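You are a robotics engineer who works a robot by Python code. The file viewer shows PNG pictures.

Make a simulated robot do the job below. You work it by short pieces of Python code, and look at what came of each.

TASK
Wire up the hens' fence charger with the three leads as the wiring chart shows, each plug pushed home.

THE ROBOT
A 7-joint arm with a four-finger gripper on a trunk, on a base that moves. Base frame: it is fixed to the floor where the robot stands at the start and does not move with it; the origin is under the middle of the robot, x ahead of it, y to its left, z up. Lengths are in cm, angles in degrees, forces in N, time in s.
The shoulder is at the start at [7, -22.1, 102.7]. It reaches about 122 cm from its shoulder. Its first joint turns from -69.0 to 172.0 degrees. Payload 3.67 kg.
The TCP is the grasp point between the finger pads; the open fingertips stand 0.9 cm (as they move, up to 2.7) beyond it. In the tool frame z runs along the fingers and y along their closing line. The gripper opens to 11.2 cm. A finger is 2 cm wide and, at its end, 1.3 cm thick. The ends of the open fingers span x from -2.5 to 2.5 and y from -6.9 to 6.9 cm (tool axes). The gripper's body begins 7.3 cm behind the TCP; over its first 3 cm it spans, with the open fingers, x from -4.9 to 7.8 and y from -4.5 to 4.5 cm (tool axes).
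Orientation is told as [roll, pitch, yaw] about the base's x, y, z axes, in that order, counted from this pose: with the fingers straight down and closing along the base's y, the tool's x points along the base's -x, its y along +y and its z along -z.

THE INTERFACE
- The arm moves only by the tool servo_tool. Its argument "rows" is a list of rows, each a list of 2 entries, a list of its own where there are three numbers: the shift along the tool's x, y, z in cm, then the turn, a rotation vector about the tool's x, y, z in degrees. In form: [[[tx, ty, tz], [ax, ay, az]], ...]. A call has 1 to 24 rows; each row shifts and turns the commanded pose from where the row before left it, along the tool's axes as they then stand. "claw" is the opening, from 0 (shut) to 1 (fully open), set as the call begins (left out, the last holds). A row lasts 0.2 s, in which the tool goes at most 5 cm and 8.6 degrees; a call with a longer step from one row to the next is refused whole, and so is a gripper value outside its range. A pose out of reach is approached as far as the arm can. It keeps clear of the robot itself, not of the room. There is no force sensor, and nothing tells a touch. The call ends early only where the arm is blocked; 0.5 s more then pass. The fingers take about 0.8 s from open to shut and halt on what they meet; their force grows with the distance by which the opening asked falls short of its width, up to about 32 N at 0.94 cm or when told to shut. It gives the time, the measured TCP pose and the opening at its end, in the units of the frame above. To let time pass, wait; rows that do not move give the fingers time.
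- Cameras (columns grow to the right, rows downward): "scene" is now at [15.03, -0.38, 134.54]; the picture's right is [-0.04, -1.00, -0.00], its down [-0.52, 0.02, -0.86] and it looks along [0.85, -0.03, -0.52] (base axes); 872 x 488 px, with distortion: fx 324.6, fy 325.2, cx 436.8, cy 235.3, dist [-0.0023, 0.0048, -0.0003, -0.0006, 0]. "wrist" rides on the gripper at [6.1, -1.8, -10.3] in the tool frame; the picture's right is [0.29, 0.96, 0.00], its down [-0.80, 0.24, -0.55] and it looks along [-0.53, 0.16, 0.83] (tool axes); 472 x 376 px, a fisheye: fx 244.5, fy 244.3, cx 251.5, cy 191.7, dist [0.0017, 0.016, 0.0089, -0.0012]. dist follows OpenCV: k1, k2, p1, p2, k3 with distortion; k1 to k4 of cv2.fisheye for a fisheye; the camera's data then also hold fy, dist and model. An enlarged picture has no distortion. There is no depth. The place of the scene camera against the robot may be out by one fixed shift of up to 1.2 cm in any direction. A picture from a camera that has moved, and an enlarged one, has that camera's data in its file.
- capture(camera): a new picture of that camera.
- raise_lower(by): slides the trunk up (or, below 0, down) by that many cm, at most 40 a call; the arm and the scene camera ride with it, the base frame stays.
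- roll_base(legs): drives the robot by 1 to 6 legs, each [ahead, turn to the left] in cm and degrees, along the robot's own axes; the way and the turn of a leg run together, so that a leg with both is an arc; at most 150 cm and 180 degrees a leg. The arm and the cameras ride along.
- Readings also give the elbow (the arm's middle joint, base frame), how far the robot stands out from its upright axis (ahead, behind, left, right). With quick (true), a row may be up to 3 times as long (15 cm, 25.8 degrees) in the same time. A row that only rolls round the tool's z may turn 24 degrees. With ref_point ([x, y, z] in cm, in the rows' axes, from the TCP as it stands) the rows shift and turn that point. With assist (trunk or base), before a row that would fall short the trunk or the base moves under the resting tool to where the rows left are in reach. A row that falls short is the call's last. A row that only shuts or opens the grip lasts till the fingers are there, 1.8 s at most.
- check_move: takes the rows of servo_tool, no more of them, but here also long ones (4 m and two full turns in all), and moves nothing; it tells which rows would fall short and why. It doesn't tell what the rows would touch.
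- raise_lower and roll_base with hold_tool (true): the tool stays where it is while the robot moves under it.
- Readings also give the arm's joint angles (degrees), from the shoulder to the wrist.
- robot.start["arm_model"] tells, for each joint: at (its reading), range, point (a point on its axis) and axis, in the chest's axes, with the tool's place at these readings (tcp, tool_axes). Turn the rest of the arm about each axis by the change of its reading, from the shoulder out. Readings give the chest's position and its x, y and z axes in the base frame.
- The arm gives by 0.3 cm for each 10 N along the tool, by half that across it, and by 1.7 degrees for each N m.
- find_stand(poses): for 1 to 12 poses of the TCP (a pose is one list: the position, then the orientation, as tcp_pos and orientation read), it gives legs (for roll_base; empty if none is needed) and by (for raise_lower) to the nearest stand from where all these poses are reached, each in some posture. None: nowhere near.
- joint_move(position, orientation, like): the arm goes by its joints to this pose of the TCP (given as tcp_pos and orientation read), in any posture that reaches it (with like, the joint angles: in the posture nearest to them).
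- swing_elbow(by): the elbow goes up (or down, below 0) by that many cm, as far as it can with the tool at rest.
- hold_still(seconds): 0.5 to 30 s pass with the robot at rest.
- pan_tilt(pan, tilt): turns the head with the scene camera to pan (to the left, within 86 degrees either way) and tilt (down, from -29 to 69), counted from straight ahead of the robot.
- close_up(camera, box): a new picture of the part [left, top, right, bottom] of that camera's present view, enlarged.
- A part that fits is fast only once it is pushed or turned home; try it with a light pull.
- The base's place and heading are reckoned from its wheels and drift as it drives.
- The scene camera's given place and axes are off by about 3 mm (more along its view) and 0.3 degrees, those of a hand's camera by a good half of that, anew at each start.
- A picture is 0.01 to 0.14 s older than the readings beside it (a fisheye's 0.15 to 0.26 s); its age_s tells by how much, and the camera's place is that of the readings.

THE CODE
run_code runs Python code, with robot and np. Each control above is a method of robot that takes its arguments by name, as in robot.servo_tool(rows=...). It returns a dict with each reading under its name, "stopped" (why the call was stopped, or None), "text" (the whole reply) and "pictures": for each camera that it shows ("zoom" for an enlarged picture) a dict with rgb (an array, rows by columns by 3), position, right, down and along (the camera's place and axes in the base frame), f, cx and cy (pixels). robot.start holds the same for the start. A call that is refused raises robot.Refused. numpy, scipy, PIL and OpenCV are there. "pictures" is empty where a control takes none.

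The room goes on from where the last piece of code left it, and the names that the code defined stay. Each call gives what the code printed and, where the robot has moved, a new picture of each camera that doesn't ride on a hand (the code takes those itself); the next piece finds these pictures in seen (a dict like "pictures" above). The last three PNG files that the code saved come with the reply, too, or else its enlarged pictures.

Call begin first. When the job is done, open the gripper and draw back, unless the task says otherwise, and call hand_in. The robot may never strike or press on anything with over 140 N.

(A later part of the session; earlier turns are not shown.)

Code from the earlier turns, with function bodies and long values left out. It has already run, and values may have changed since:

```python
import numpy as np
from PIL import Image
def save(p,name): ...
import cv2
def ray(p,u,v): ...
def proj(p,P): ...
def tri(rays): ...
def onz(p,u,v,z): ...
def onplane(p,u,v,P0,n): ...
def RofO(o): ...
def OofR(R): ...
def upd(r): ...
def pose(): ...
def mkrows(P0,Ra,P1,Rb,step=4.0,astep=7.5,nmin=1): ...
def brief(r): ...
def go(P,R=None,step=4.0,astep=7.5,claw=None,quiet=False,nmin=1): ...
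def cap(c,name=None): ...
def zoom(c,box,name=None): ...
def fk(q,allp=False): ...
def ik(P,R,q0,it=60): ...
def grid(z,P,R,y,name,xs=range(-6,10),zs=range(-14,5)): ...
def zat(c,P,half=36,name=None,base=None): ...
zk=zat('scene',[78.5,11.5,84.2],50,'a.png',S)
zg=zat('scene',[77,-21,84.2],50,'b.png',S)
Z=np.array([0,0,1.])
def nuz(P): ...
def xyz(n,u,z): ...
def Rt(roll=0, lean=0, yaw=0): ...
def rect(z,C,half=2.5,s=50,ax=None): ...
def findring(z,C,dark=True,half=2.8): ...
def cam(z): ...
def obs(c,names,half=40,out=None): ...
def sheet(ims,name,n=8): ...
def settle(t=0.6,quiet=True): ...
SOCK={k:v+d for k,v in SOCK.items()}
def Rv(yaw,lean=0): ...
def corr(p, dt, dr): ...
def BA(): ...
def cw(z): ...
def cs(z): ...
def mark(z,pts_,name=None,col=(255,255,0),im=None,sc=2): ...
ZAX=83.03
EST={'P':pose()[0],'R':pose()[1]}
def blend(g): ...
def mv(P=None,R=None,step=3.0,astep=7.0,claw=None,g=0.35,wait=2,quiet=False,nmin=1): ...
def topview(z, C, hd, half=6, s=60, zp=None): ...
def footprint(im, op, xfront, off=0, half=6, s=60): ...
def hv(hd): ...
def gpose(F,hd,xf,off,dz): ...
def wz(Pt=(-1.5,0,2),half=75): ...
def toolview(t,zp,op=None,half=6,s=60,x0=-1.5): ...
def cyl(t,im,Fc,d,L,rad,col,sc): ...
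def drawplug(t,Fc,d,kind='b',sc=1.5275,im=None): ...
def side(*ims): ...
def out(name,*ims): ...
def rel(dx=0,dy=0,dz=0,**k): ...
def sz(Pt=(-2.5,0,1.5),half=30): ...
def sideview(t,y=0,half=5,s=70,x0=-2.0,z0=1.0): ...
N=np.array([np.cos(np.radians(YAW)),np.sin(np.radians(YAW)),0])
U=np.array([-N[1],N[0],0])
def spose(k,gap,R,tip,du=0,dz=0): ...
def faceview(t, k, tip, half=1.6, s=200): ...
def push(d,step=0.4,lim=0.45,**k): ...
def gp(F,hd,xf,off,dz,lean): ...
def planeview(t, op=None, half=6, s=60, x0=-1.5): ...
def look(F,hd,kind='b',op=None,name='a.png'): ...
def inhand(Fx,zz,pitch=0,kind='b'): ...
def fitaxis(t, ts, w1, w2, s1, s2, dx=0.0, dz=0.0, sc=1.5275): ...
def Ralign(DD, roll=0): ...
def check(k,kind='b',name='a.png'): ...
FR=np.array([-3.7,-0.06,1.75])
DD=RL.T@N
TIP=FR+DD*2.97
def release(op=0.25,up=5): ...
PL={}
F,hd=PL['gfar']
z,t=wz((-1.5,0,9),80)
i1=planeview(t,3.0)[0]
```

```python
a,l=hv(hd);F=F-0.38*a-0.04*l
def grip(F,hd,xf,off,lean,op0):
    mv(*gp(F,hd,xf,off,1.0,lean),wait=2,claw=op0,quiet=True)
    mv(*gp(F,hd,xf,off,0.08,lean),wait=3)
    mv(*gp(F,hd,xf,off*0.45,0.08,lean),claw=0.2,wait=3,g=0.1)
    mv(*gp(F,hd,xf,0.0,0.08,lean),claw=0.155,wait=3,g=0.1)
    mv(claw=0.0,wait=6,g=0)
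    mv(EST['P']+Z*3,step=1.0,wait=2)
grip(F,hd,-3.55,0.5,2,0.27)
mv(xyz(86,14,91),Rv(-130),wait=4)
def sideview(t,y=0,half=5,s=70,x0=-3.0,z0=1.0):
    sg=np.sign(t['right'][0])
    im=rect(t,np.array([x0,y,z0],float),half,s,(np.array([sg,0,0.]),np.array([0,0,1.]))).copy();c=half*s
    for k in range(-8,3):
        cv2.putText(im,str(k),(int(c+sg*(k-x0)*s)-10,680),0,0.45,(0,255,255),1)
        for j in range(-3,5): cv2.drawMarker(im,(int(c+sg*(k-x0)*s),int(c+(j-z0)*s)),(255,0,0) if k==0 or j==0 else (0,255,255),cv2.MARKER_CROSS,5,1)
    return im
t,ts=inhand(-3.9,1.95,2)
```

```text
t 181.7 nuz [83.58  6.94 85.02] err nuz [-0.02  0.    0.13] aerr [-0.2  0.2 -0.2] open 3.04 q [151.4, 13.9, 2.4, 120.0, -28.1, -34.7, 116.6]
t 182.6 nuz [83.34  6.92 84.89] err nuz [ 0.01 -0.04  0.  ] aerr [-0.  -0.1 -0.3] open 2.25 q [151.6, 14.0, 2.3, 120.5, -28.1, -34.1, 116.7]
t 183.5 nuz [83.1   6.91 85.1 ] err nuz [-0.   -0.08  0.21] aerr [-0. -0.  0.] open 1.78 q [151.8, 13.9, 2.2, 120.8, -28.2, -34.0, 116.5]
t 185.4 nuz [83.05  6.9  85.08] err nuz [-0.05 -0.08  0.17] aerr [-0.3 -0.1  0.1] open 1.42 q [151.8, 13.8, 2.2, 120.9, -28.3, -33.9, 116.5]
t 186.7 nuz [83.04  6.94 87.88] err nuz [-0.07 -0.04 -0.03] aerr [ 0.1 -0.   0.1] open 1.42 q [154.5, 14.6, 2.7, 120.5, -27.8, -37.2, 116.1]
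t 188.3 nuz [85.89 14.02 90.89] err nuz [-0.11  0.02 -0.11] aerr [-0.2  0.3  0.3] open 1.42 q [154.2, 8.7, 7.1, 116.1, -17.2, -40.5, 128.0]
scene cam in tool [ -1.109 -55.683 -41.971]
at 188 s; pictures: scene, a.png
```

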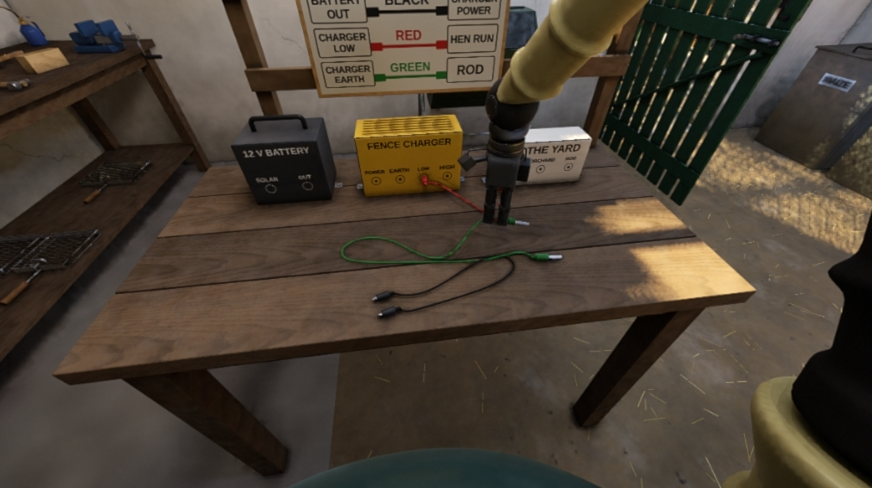

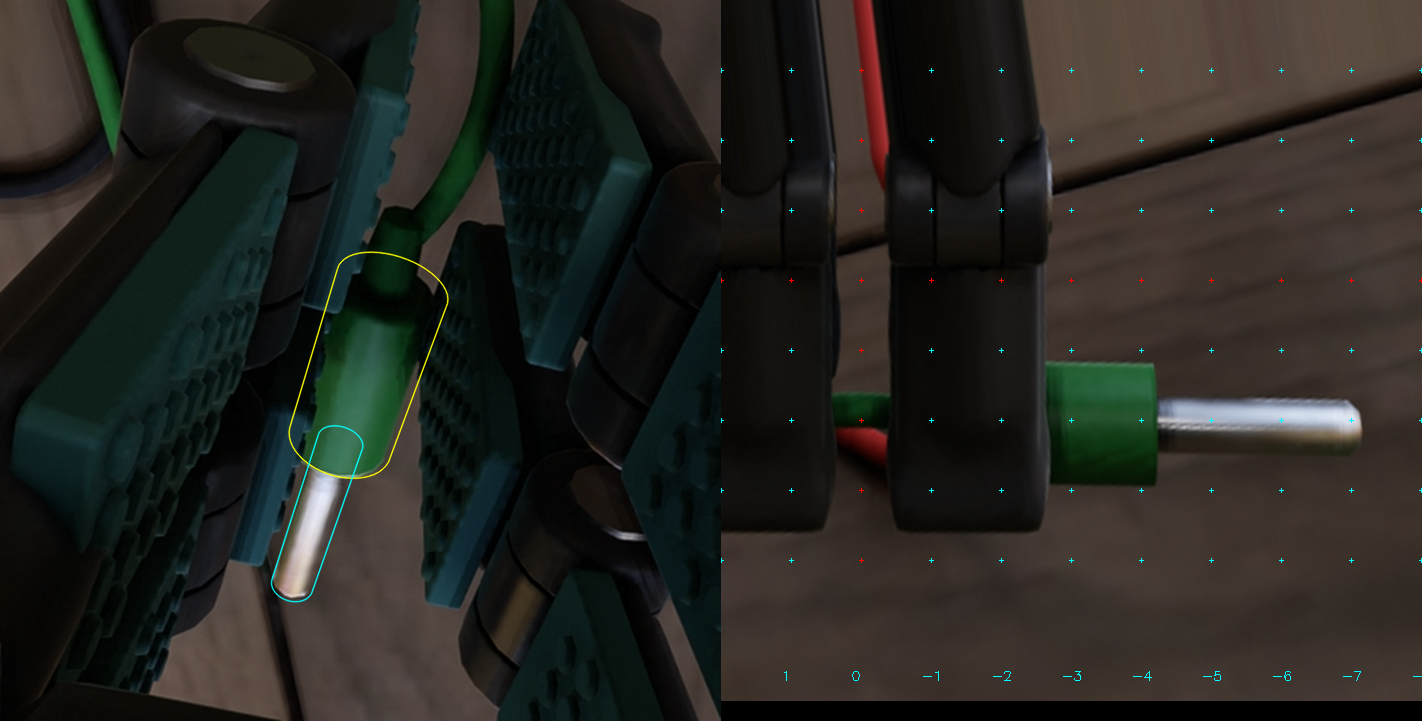

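```python
FR,TIP,DD=fitaxis(t,ts,(323,481),(293,582),(-4.22,2.06),(-7.16,2.11),0.03,0.06)
RI=Ralign(DD);print(OofR(RI))
mv(xyz(91,24,92),Rv(-70),wait=0)
mv(xyz(94,33,91),RI,wait=0)
mv(spose('EARTH',3,RI,TIP),RI)
mv(spose('EARTH',1.0,RI,TIP),RI,step=1.0,wait=4)
t=check('EARTH')
```

```text
front [-4.188 -0.041  2.087] tip [-7.134  0.033  2.196] pitch 2.118510506055509 yaw 1.4483621570431702 len 2.948831536105649
[  0.027  -2.119 -19.778]
t 190.7 nuz [91.14 24.05 91.92] err nuz [ 0.14  0.05 -0.08] aerr [-0.2  0.1 -0.3] open 1.42 q [145.6, 13.8, 24.7, 107.1, -33.0, -49.8, 89.6]
t 192.8 nuz [93.94 33.02 91.04] err nuz [-0.06  0.02  0.04] aerr [-0.1 -0.1  0.2] open 1.42 q [136.5, 14.3, 38.4, 101.2, -45.3, -54.9, 53.3]
t 195.0 nuz [96.74 33.47 88.88] err nuz [-0.15 -0.21 -0.14] aerr [-0.   0.   0.2] open 1.42 q [133.0, 13.1, 38.4, 97.0, -45.8, -55.0, 52.1]
t 197.1 nuz [98.9  33.65 89.15] err nuz [ 0.01 -0.03  0.13] aerr [-0.2  0.   0.3] open 1.42 q [131.7, 12.4, 38.5, 93.7, -45.1, -56.3, 50.3]
gap 1.0 reckoned tip-socket (u,z) [-0.    0.04]
at 197 s; pictures: scene, a.png
```

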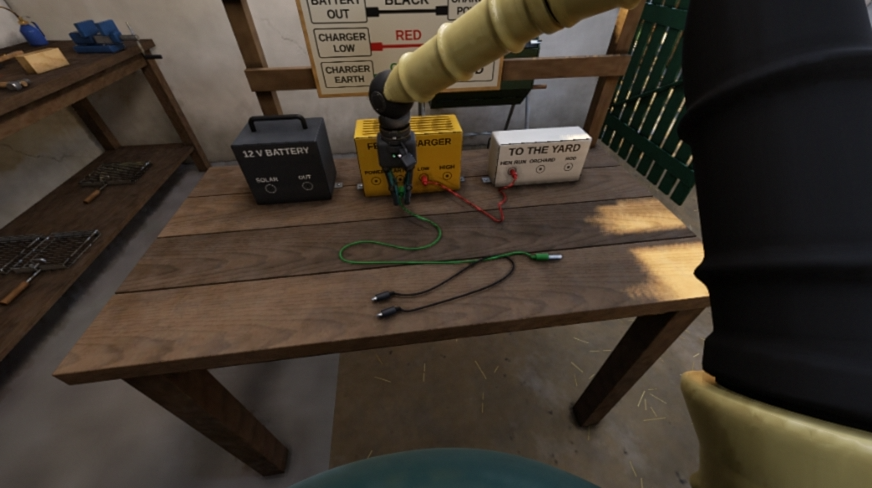

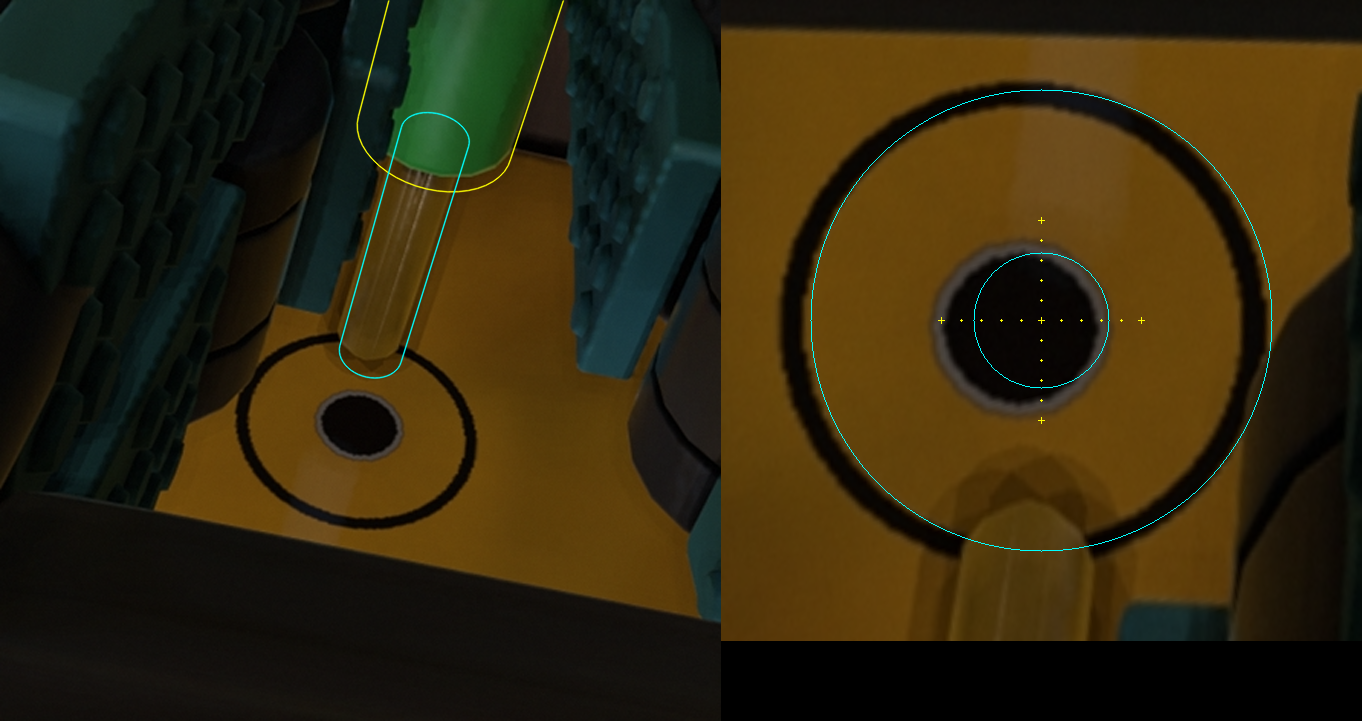

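```python
mv(EST['P']+U*0.13+N*0.6,g=0,wait=3)
t=check('EARTH',name='b.png')
if push(1.6,0.4,lim=0.35): push(1.2,0.3,lim=0.5)
t=check('EARTH')
```

```text
t 198.4 nuz [99.5  33.92 88.92] err nuz [ 0.01  0.12 -0.15] aerr [-0.1  0.   0.2] open 1.42 q [131.2, 12.0, 38.5, 92.5, -44.8, -56.6, 49.7]
gap 0.4 reckoned tip-socket (u,z) [0.13 0.04]
t 199.0 nuz [99.74 33.95 89.08] err nuz [-0.15  0.15  0.01] aerr [-0.1 -0.1  0.1] open 1.42 q [131.0, 11.9, 38.5, 92.0, -44.7, -56.7, 49.5]
t 199.7 nuz [100.2   33.84  89.11] err nuz [-0.09  0.04  0.04] aerr [-0.2 -0.2 -0. ] open 1.42 q [130.8, 11.7, 38.5, 91.3, -44.6, -57.0, 49.3]
t 200.4 nuz [100.62  33.77  89.15] err nuz [-0.08 -0.03  0.08] aerr [-0.1 -0.1 -0. ] open 1.42 q [130.5, 11.6, 38.5, 90.6, -44.4, -57.3, 48.9]
t 201.1 nuz [100.85  33.88  89.13] err nuz [-0.24  0.08  0.06] aerr [-0.   0.  -0.1] open 1.42 q [130.2, 11.5, 38.5, 90.0, -44.2, -57.6, 48.5]
t 201.8 nuz [101.12  33.85  89.19] err nuz [-0.28  0.05  0.12] aerr [-0.   0.  -0.1] open 1.42 q [129.8, 11.7, 39.0, 89.5, -44.7, -58.3, 48.6]
t 202.5 nuz [101.38  33.7   89.13] err nuz [-0.31 -0.09  0.06] aerr [-0.1  0.2 -0. ] open 1.42 q [129.6, 11.7, 39.1, 89.0, -44.6, -58.5, 48.3]
t 203.2 nuz [101.62  33.88  89.1 ] err nuz [-0.37  0.08  0.03] aerr [-0.1  0.5 -0.1] open 1.42 q [129.4, 11.5, 39.1, 88.5, -44.3, -59.0, 48.1]
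t 203.9 nuz [101.7   33.84  89.26] err nuz [-0.59  0.04  0.19] aerr [-0.2  0.8 -0.1] open 1.42 q [129.2, 11.4, 39.1, 88.0, -44.1, -59.4, 47.8]
lag -0.5937294523740588
gap -2.4 reckoned tip-socket (u,z) [0.13 0.04]
at 204 s; pictures: scene, b.png, a.png
```

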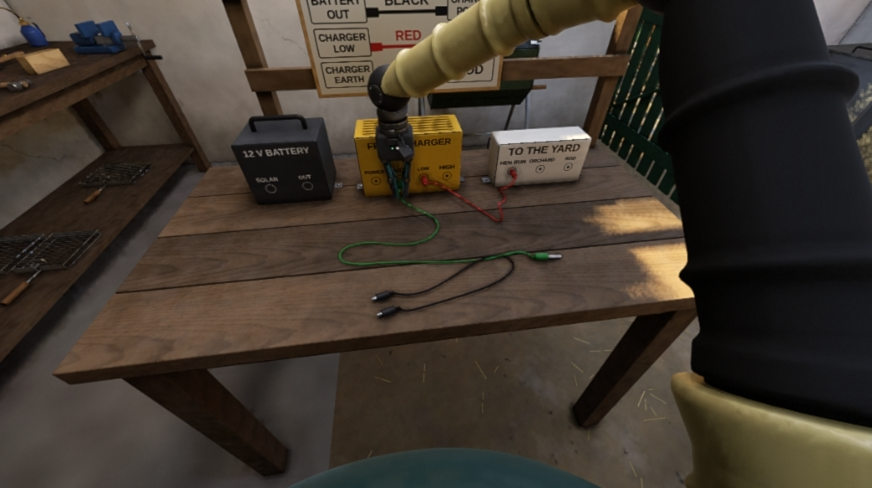

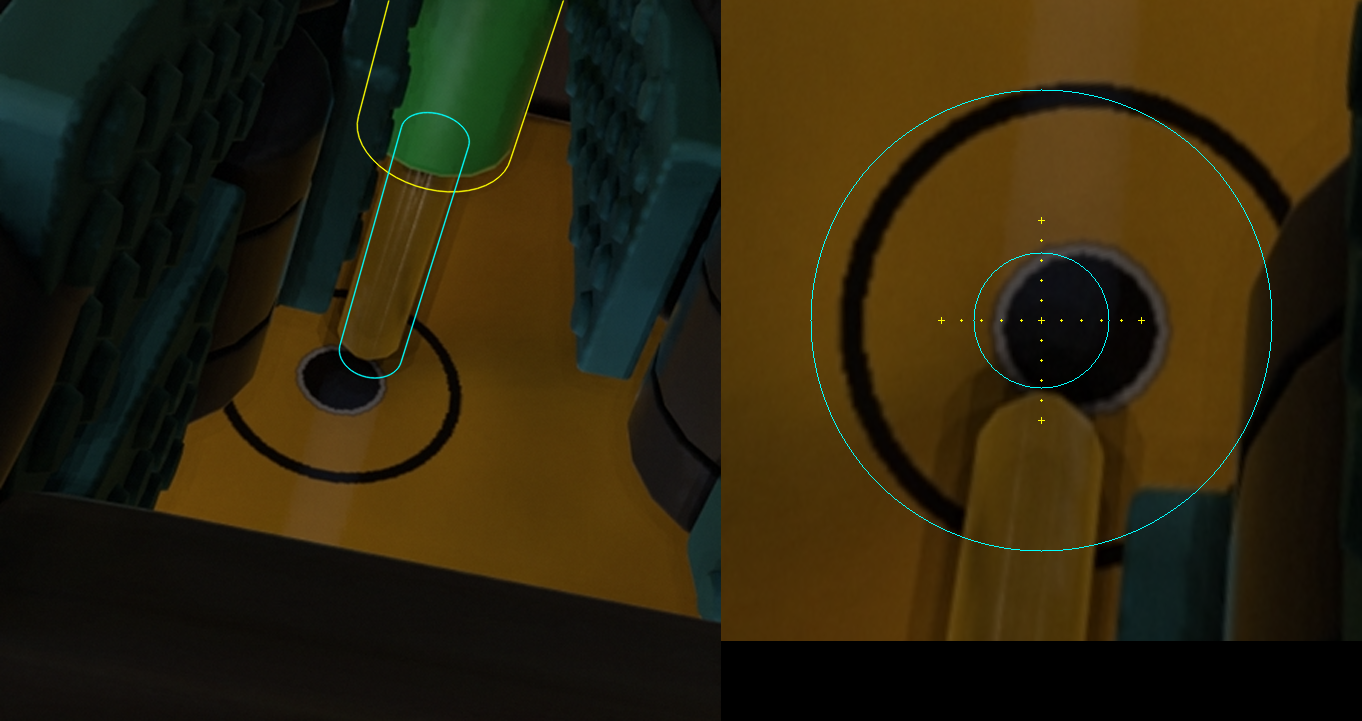

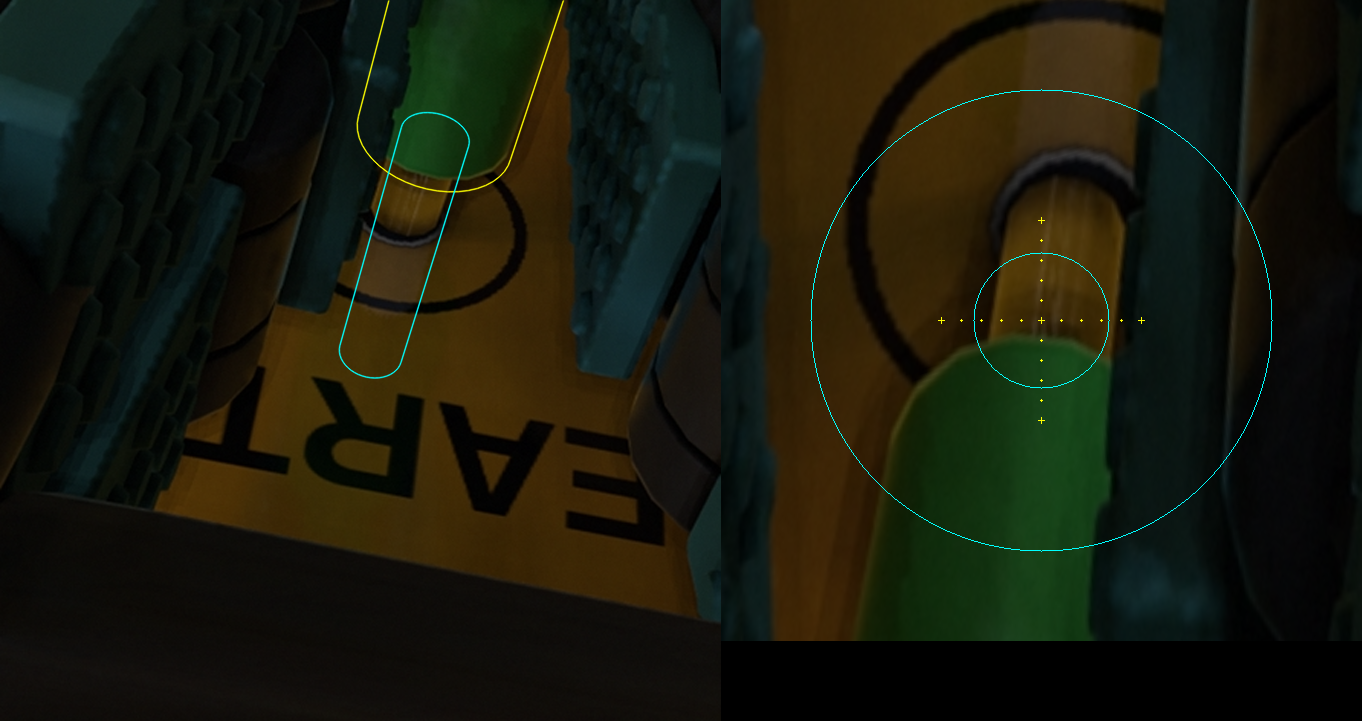

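```python
mv(EST['P']-N*0.5-U*0.12,g=0,wait=3)
mv(claw=0.21,wait=4,g=0.4)
Fw=EST['P']+EST['R']@FR;print('front',nuz(Fw-SOCK['EARTH']))
gap=(SOCK['EARTH']-Fw)@N
Fw=SOCK['EARTH']-N*gap
RL=Rt(0,12);FR=np.array([-3.7,-0.06,1.75]);DD=RL.T@N;TIP=FR+DD*2.97
mv(Fw-RL@FR,RL,astep=3,wait=5)
z,t=wz((-3,0,1.8),60)
out('a.png',drawplug(t,FR,DD))
```

```text
t 204.8 nuz [101.63  33.92  89.08] err nuz [-0.16  0.24  0.01] aerr [0.1 0.2 0.4] open 1.42 q [129.5, 11.8, 39.0, 88.7, -44.4, -58.5, 47.6]
t 206.5 nuz [101.91  33.69  88.98] err nuz [ 0.11  0.01 -0.09] aerr [ 0.1  0.1 -0.1] open 2.4 q [129.4, 11.7, 38.8, 88.6, -44.3, -58.3, 47.9]
front [-1.002  0.004  0.005]
t 208.4 nuz [102.08  33.62  87.99] err nuz [-0.04  0.03 -0.05] aerr [ 0.2  0.1 -0.2] open 2.4 q [132.4, 10.7, 35.7, 94.8, -52.6, -46.8, 54.4]
at 208 s; pictures: scene, a.png
```

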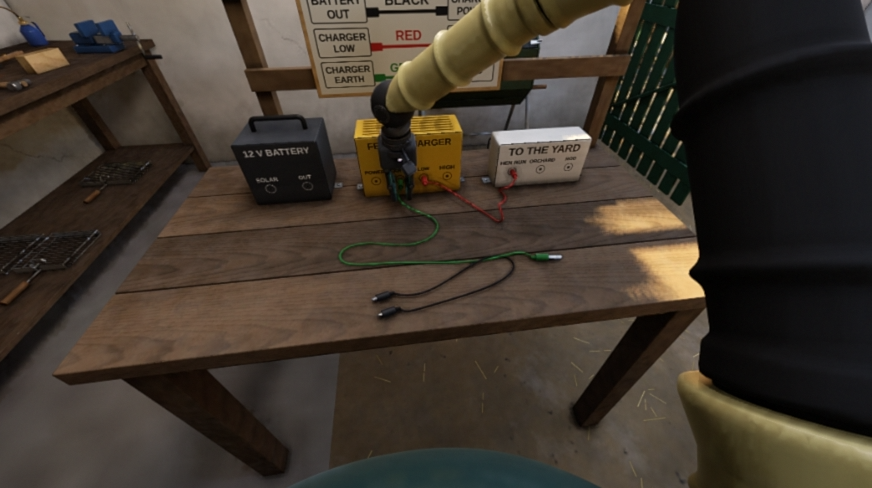

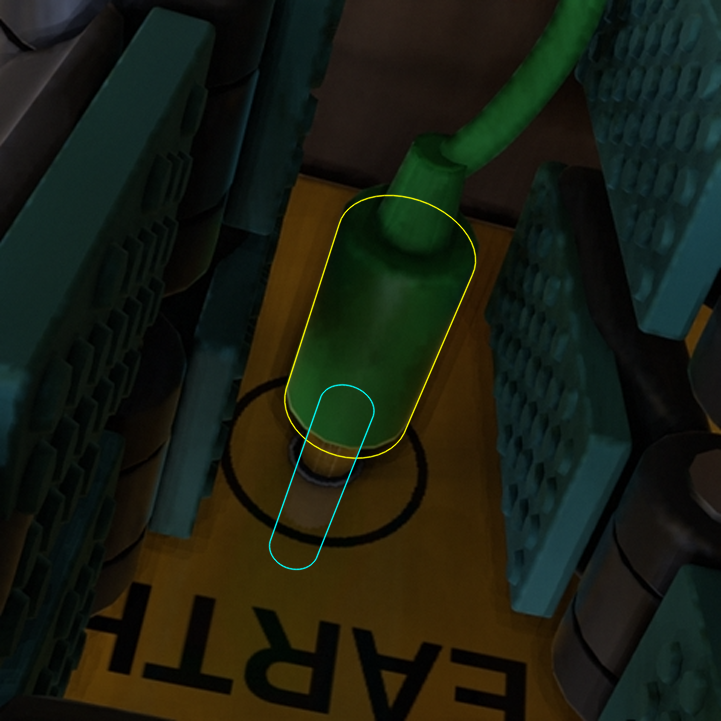

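```python
mv(EST['P']-U*0.04,g=0,wait=1,quiet=True)
mv(claw=0.0,wait=6,g=0)
push(1.0,0.34,lim=0.65)
push(0.8,0.2,lim=0.6)
z,t=wz((-3.5,0,1.8),45)
out('a.png',drawplug(t,FR,DD),faceview(t,'EARTH',TIP)[0])
```

```text
t 210.7 nuz [102.1   33.59  87.94] err nuz [-0.    0.03 -0.08] aerr [ 0.1  0.1 -0.1] open 1.36 q [132.3, 10.7, 35.7, 94.7, -52.6, -46.8, 54.3]
t 211.6 nuz [102.17  33.65  88.03] err nuz [-0.26  0.09  0.01] aerr [0.  0.5 0.2] open 1.36 q [132.1, 10.8, 35.9, 94.4, -52.3, -47.4, 53.7]
t 212.3 nuz [102.48  33.69  87.96] err nuz [-0.29  0.13 -0.06] aerr [0.  0.4 0.1] open 1.36 q [131.9, 10.7, 35.8, 93.8, -52.2, -47.5, 53.4]
t 213.0 nuz [102.87  33.62  88.  ] err nuz [-0.23  0.06 -0.02] aerr [0.  0.5 0. ] open 1.36 q [131.7, 10.6, 35.9, 93.3, -52.0, -47.7, 53.2]
t 213.7 nuz [103.03  33.73  88.01] err nuz [-0.27  0.17 -0.01] aerr [0.  0.3 0. ] open 1.36 q [131.6, 10.5, 35.8, 93.1, -52.0, -47.6, 53.1]
t 214.4 nuz [103.25  33.61  88.14] err nuz [-0.25  0.04  0.12] aerr [0.  0.5 0.1] open 1.36 q [131.4, 10.6, 35.9, 92.7, -51.8, -47.9, 52.7]
t 215.1 nuz [103.25  33.61  88.14] err nuz [-0.45  0.04  0.12] aerr [0.  0.4 0.1] open 1.36 q [131.3, 10.5, 35.9, 92.6, -51.8, -47.9, 52.6]
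t 215.8 nuz [103.26  33.62  88.15] err nuz [-0.64  0.06  0.13] aerr [0.  0.5 0. ] open 1.36 q [131.3, 10.4, 35.9, 92.5, -51.6, -48.0, 52.6]
lag -0.6435623225939225
gap -3.75 reckoned tip-socket (u,z) [-0.04 -0.02]
at 216 s; pictures: scene, a.png
```

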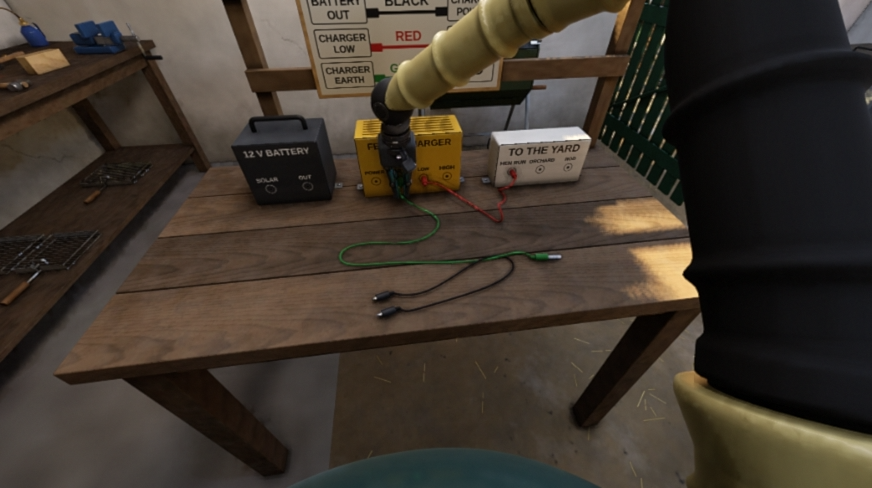

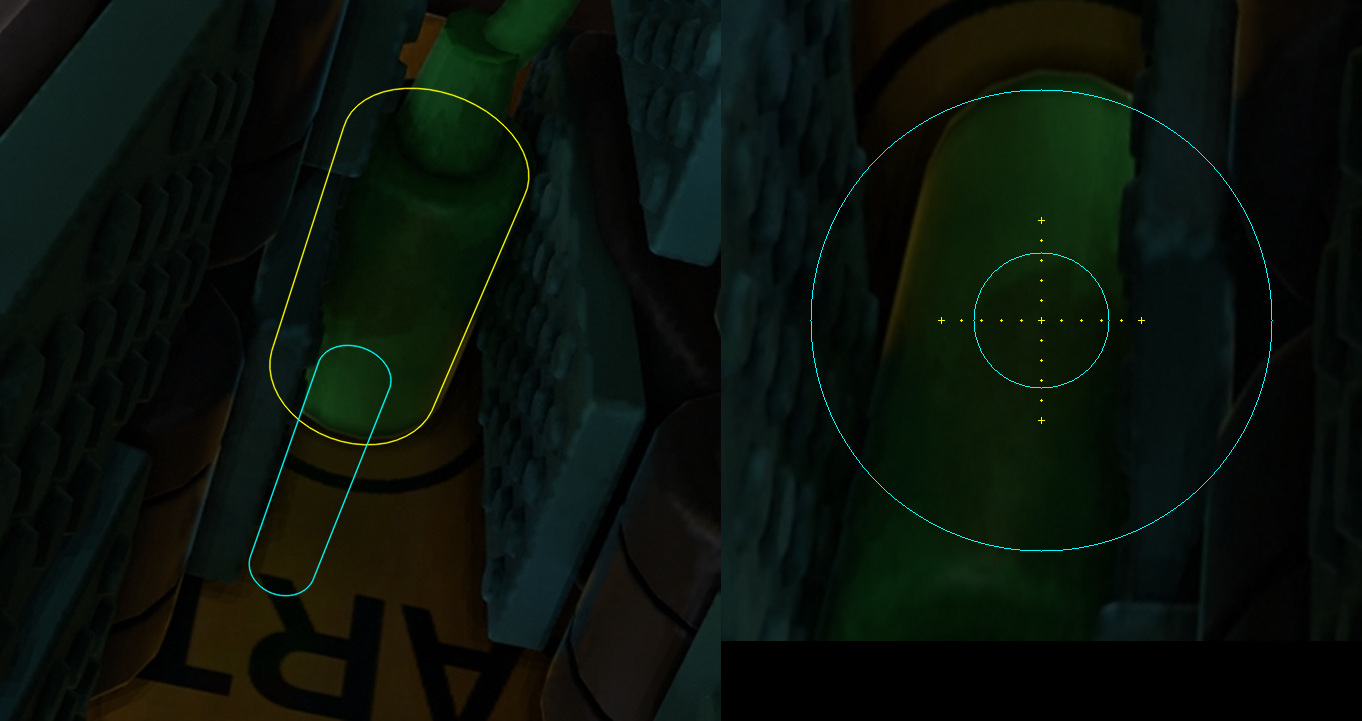

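```python
release()
z,t=wz((-4.5,0,6),45);save(z,'b.png')
mv(xyz(92,28,98),Rt(0,5),wait=0,quiet=True)
F,hd=PL['gnear'];F=F-0.35*hv(hd)[0]
mv(xyz(83,12,95),Rv(-70),wait=0,quiet=True)
mv(*gp(F,hd,-3.0,0.4,6,0),claw=0.33,quiet=True)
mv(*gp(F,hd,-3.0,0.4,2.2,0),wait=5)
fr=look(F,hd)
```

```text
t 216.7 nuz [103.25  33.63  88.13] err nuz [-0.05  0.07  0.11] aerr [ 0.   0.3 -0.2] open 1.36 q [131.5, 10.4, 35.7, 92.8, -51.8, -47.7, 52.9]
t 218.1 nuz [103.37  33.62  88.  ] err nuz [ 0.06  0.06 -0.02] aerr [-0.1 -0.3 -0.2] open 2.8 q [131.7, 10.2, 35.5, 92.9, -52.1, -47.2, 53.1]
t 219.8 nuz [102.22  33.72  92.89] err nuz [-0.06  0.14 -0.01] aerr [-0.  -0.2 -0.1] open 2.8 q [135.1, 11.5, 37.2, 93.5, -50.3, -50.8, 52.1]
t 227.1 nuz [79.67  6.81 87.05] err nuz [0.12 0.07 0.13] aerr [-0.1  0.2 -0.2] open 3.73 q [156.4, 17.8, 2.3, 125.2, -31.1, -35.1, 118.1]
at 227 s; pictures: scene, b.png, a.png
```

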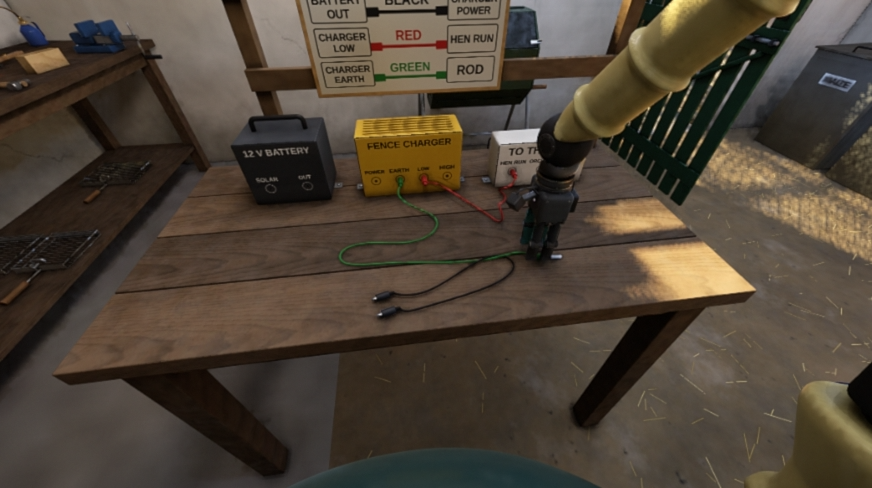

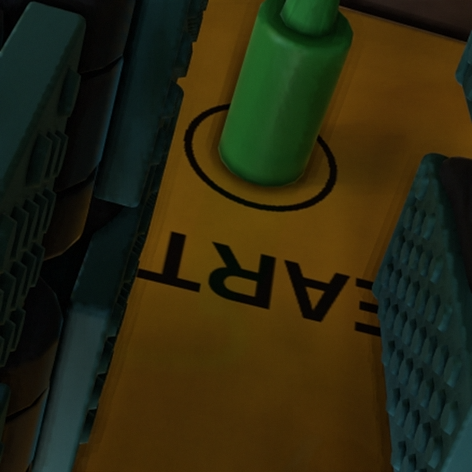

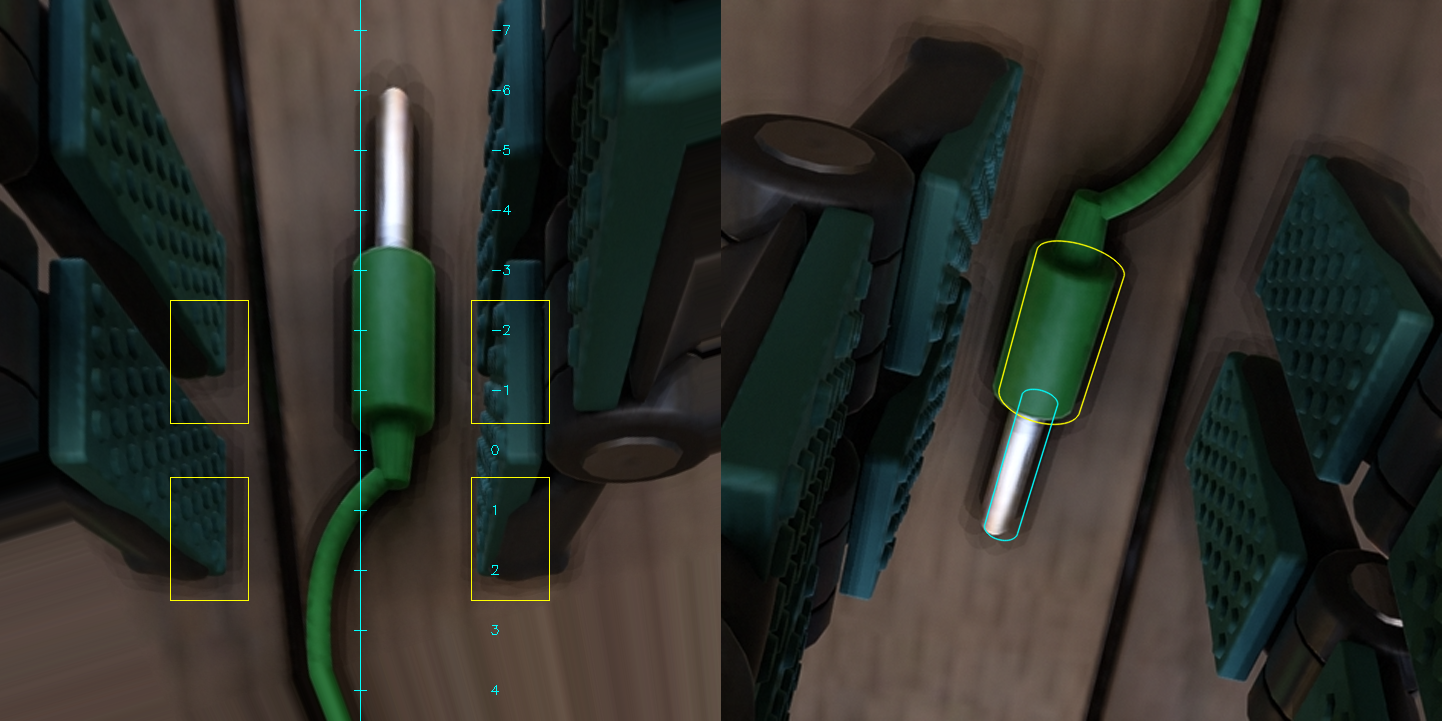

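```python
a,l=hv(hd);F=F-0.08*a-0.12*l
grip(F,hd,-3.1,0.3,0,0.3)
mv(xyz(83,2,90),Rv(-140),wait=5)
t,ts=inhand(-3.5,1.95,0)
```

```text
t 228.7 nuz [79.37  6.9  84.83] err nuz [ 0.02 -0.05  0.03] aerr [ 0.1 -0.1  0.1] open 3.3 q [154.3, 16.8, 1.9, 125.9, -31.5, -31.8, 118.3]
t 229.6 nuz [79.15  6.84 84.87] err nuz [-0.03 -0.12  0.07] aerr [ 0.1 -0.1  0.1] open 2.27 q [154.5, 16.8, 1.7, 126.2, -31.5, -31.6, 118.3]
t 230.5 nuz [79.2   7.02 84.72] err nuz [ 0.15  0.05 -0.08] aerr [ 0.2 -0.1  0.1] open 1.71 q [154.5, 16.7, 1.8, 126.3, -31.4, -31.5, 118.4]
t 232.3 nuz [79.02  6.9  84.65] err nuz [-0.05 -0.08 -0.14] aerr [ 0.2 -0.   0.1] open 1.39 q [154.6, 16.8, 1.7, 126.4, -31.4, -31.5, 118.3]
t 233.4 nuz [79.15  6.81 87.67] err nuz [ 0.09 -0.17 -0.12] aerr [ 0.2 -0.   0.1] open 1.39 q [157.6, 17.5, 2.3, 125.9, -30.4, -35.2, 117.6]
t 235.3 nuz [83.01  1.98 89.99] err nuz [ 0.01 -0.02 -0.01] aerr [-0.3 -0.1  0.3] open 1.39 q [157.4, 15.7, -3.3, 119.2, -21.8, -38.6, 130.1]
scene cam in tool [  1.094 -58.193 -43.258]
at 235 s; pictures: scene, a.png
```

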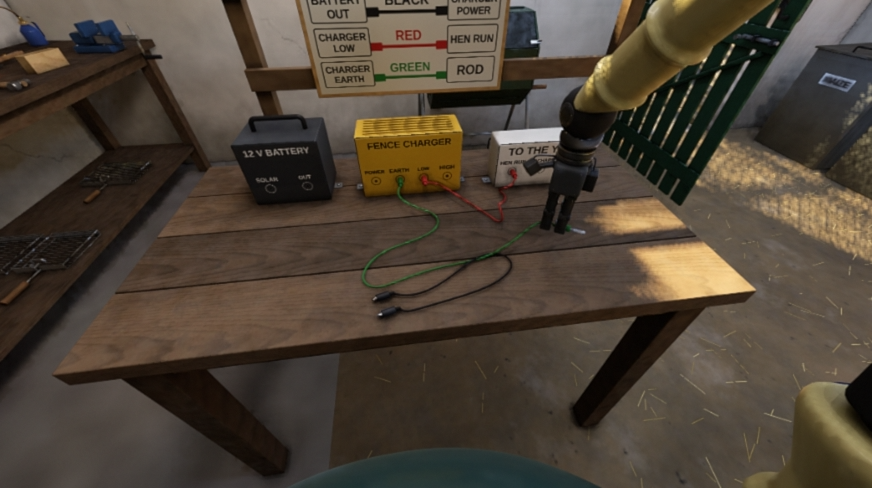

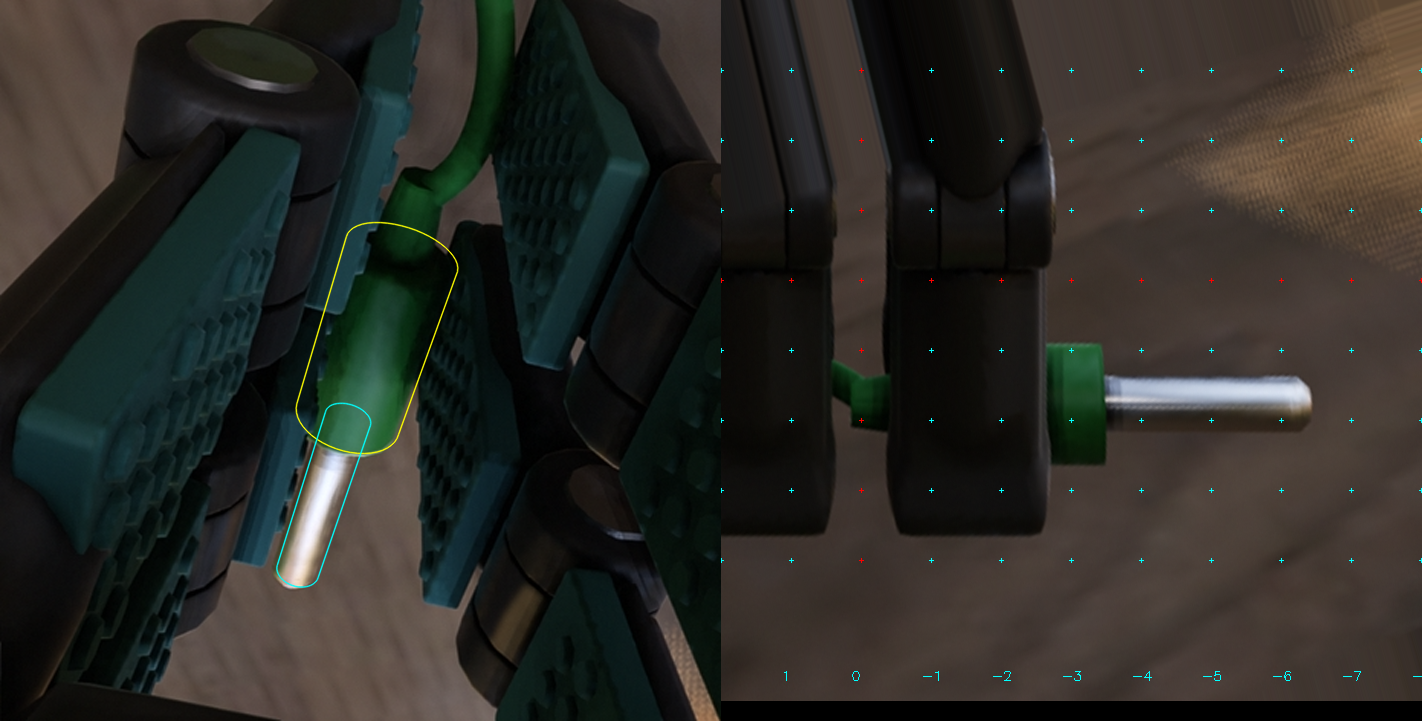

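```python
FR,TIP,DD=fitaxis(t,ts,(333,462),(296,572),(-3.47,1.77),(-6.44,1.77),0.03,0.04)
RI=Ralign(DD);print(OofR(RI))
mv(xyz(88,-5,91),Rv(-80),wait=0,step=2)
mv(xyz(93,-12,90.5),RI,wait=0,step=2)
mv(spose('ROD',3,RI,TIP),RI,step=2)
mv(spose('ROD',1.0,RI,TIP),RI,step=1.0,wait=4)
settle(1.0)
t=check('ROD')
```

```text
front [-3.439 -0.017  1.797] tip [-6.406 -0.035  1.783] pitch -0.26930589869563304 yaw -0.3477379037785989 len 2.966916778375626
[  0.001   0.269 -17.982]
t 237.5 nuz [87.89 -5.09 91.05] err nuz [-0.11 -0.09  0.05] aerr [-0.1 -0.   0. ] open 1.39 q [154.9, 33.7, 4.8, 109.8, -42.9, -52.1, 81.2]
t 239.8 nuz [ 93.01 -11.8   90.39] err nuz [ 0.01  0.2  -0.11] aerr [-0.  -0.1 -0.4] open 1.39 q [147.6, 47.0, 16.0, 99.1, -55.2, -64.7, 20.2]
t 241.7 nuz [ 97.48 -12.57  89.11] err nuz [-0.2  -0.02  0.17] aerr [-0.  -0.1  0.1] open 1.39 q [141.4, 44.4, 18.4, 92.0, -52.7, -64.2, 16.3]
t 244.4 nuz [ 99.64 -12.63  88.88] err nuz [-0.04 -0.08 -0.06] aerr [-0.  -0.1  0.1] open 1.39 q [138.7, 43.4, 20.3, 88.5, -51.9, -65.0, 15.2]
gap 1.01 reckoned tip-socket (u,z) [-0.02 -0.02]
at 245 s; pictures: scene, a.png
```

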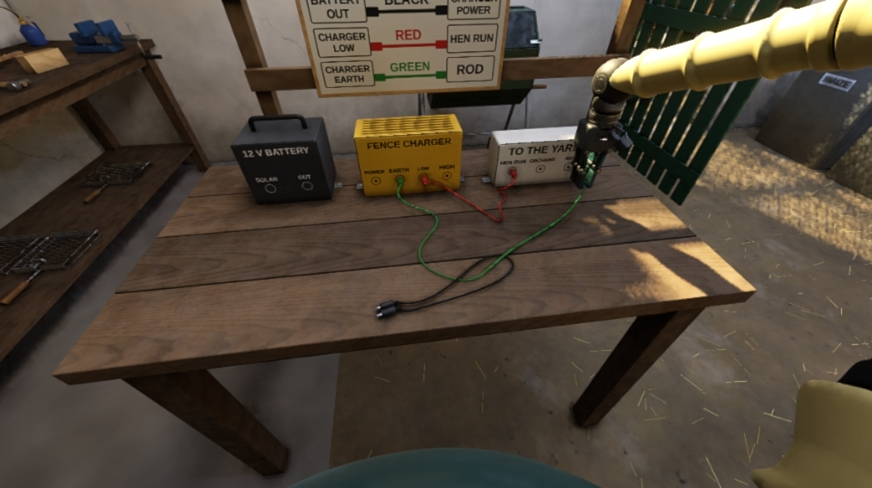

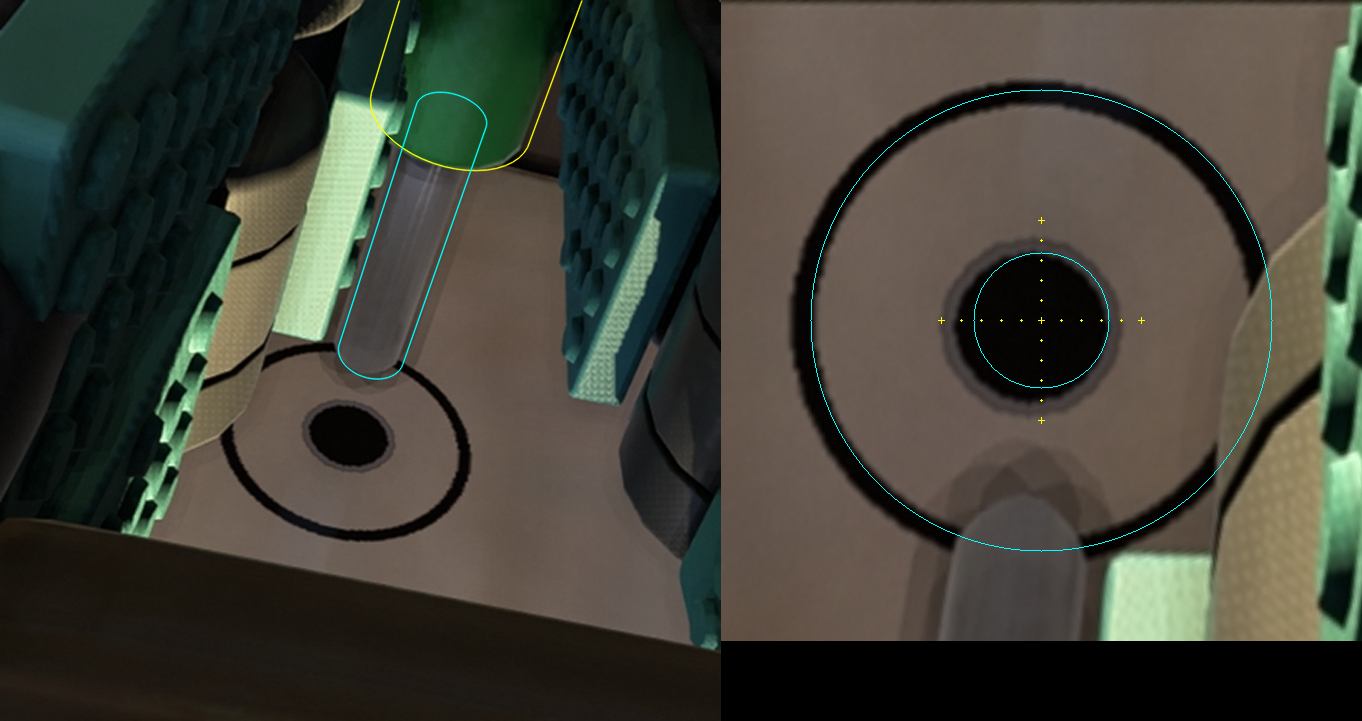

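```python
mv(EST['P']+U*0.04-Z*0.04+N*0.6,g=0,wait=4)
t=check('ROD',name='b.png')
if push(1.6,0.4,lim=0.35):
    if push(1.6,0.4,lim=0.65): push(1.0,0.2,lim=0.6)
z,t=wz((-3.5,0,1.8),45)
out('a.png',drawplug(t,FR,DD),faceview(t,'ROD',TIP)[0])
```

```text
t 246.9 nuz [100.32 -12.49  88.9 ] err nuz [0.06 0.04 0.02] aerr [-0.  -0.   0.1] open 1.39 q [138.0, 42.9, 20.6, 87.6, -51.5, -65.1, 14.8]
gap 0.41 reckoned tip-socket (u,z) [ 0.02 -0.06]
t 247.7 nuz [100.68 -12.44  88.91] err nuz [0.02 0.1  0.03] aerr [-0.   0.1 -0. ] open 1.39 q [137.6, 42.5, 20.7, 86.9, -51.2, -65.1, 14.7]
t 248.5 nuz [101.15 -12.52  88.99] err nuz [0.09 0.01 0.11] aerr [ 0.  -0.3 -0.1] open 1.39 q [137.2, 42.2, 20.9, 86.3, -51.0, -65.0, 14.5]
t 249.2 nuz [101.58 -12.31  89.01] err nuz [0.12 0.23 0.13] aerr [ 0.  -0.3  0.1] open 1.39 q [136.8, 42.0, 21.2, 85.6, -50.8, -65.1, 14.1]
t 249.9 nuz [102.   -12.51  89.02] err nuz [0.14 0.03 0.14] aerr [ 0.  -0.1 -0.1] open 1.39 q [136.3, 41.6, 21.4, 84.8, -50.4, -65.3, 13.9]
t 250.6 nuz [102.13 -12.44  88.89] err nuz [-0.14  0.09  0.01] aerr [ 0.  -0.2 -0.2] open 1.39 q [135.9, 41.4, 21.5, 84.3, -50.2, -65.3, 13.7]
t 251.3 nuz [102.49 -12.49  89.05] err nuz [-0.17  0.04  0.17] aerr [-0.  -0.  -0.2] open 1.39 q [135.5, 41.1, 21.7, 83.6, -49.8, -65.7, 13.4]
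t 252.0 nuz [102.91 -12.43  88.96] err nuz [-0.15  0.11  0.08] aerr [-0.  -0.  -0.2] open 1.39 q [135.0, 40.8, 21.8, 82.9, -49.5, -65.9, 13.1]
t 252.9 nuz [103.39 -12.41  89.01] err nuz [-0.08  0.13  0.13] aerr [-0.  -0.  -0.1] open 1.39 q [134.6, 40.6, 22.0, 82.2, -49.3, -65.9, 12.7]
t 253.7 nuz [103.44 -12.49  88.95] err nuz [-0.22  0.04  0.07] aerr [-0.1 -0.1 -0. ] open 1.39 q [134.4, 40.5, 22.1, 81.8, -49.1, -66.1, 12.4]
t 254.4 nuz [103.63 -12.42  89.01] err nuz [-0.23  0.12  0.13] aerr [-0.1  0.3 -0.1] open 1.39 q [134.0, 40.6, 22.8, 81.4, -49.5, -66.8, 12.7]
t 255.1 nuz [103.65 -12.41  89.03] err nuz [-0.41  0.12  0.15] aerr [-0.1  0.7 -0.1] open 1.39 q [133.7, 40.4, 22.9, 81.0, -49.2, -67.2, 12.5]
t 255.8 nuz [103.67 -12.42  89.03] err nuz [-0.59  0.12  0.15] aerr [-0.1  0.9 -0.1] open 1.39 q [133.6, 40.3, 23.0, 80.8, -49.1, -67.5, 12.3]
t 256.5 nuz [103.68 -12.57  88.98] err nuz [-0.78 -0.03  0.1 ] aerr [-0.1  1.3 -0.1] open 1.39 q [133.3, 40.2, 23.1, 80.4, -48.8, -67.8, 12.1]
lag -0.7780895845285163
gap -3.79 reckoned tip-socket (u,z) [ 0.02 -0.06]
at 257 s; pictures: scene, b.png, a.png
```

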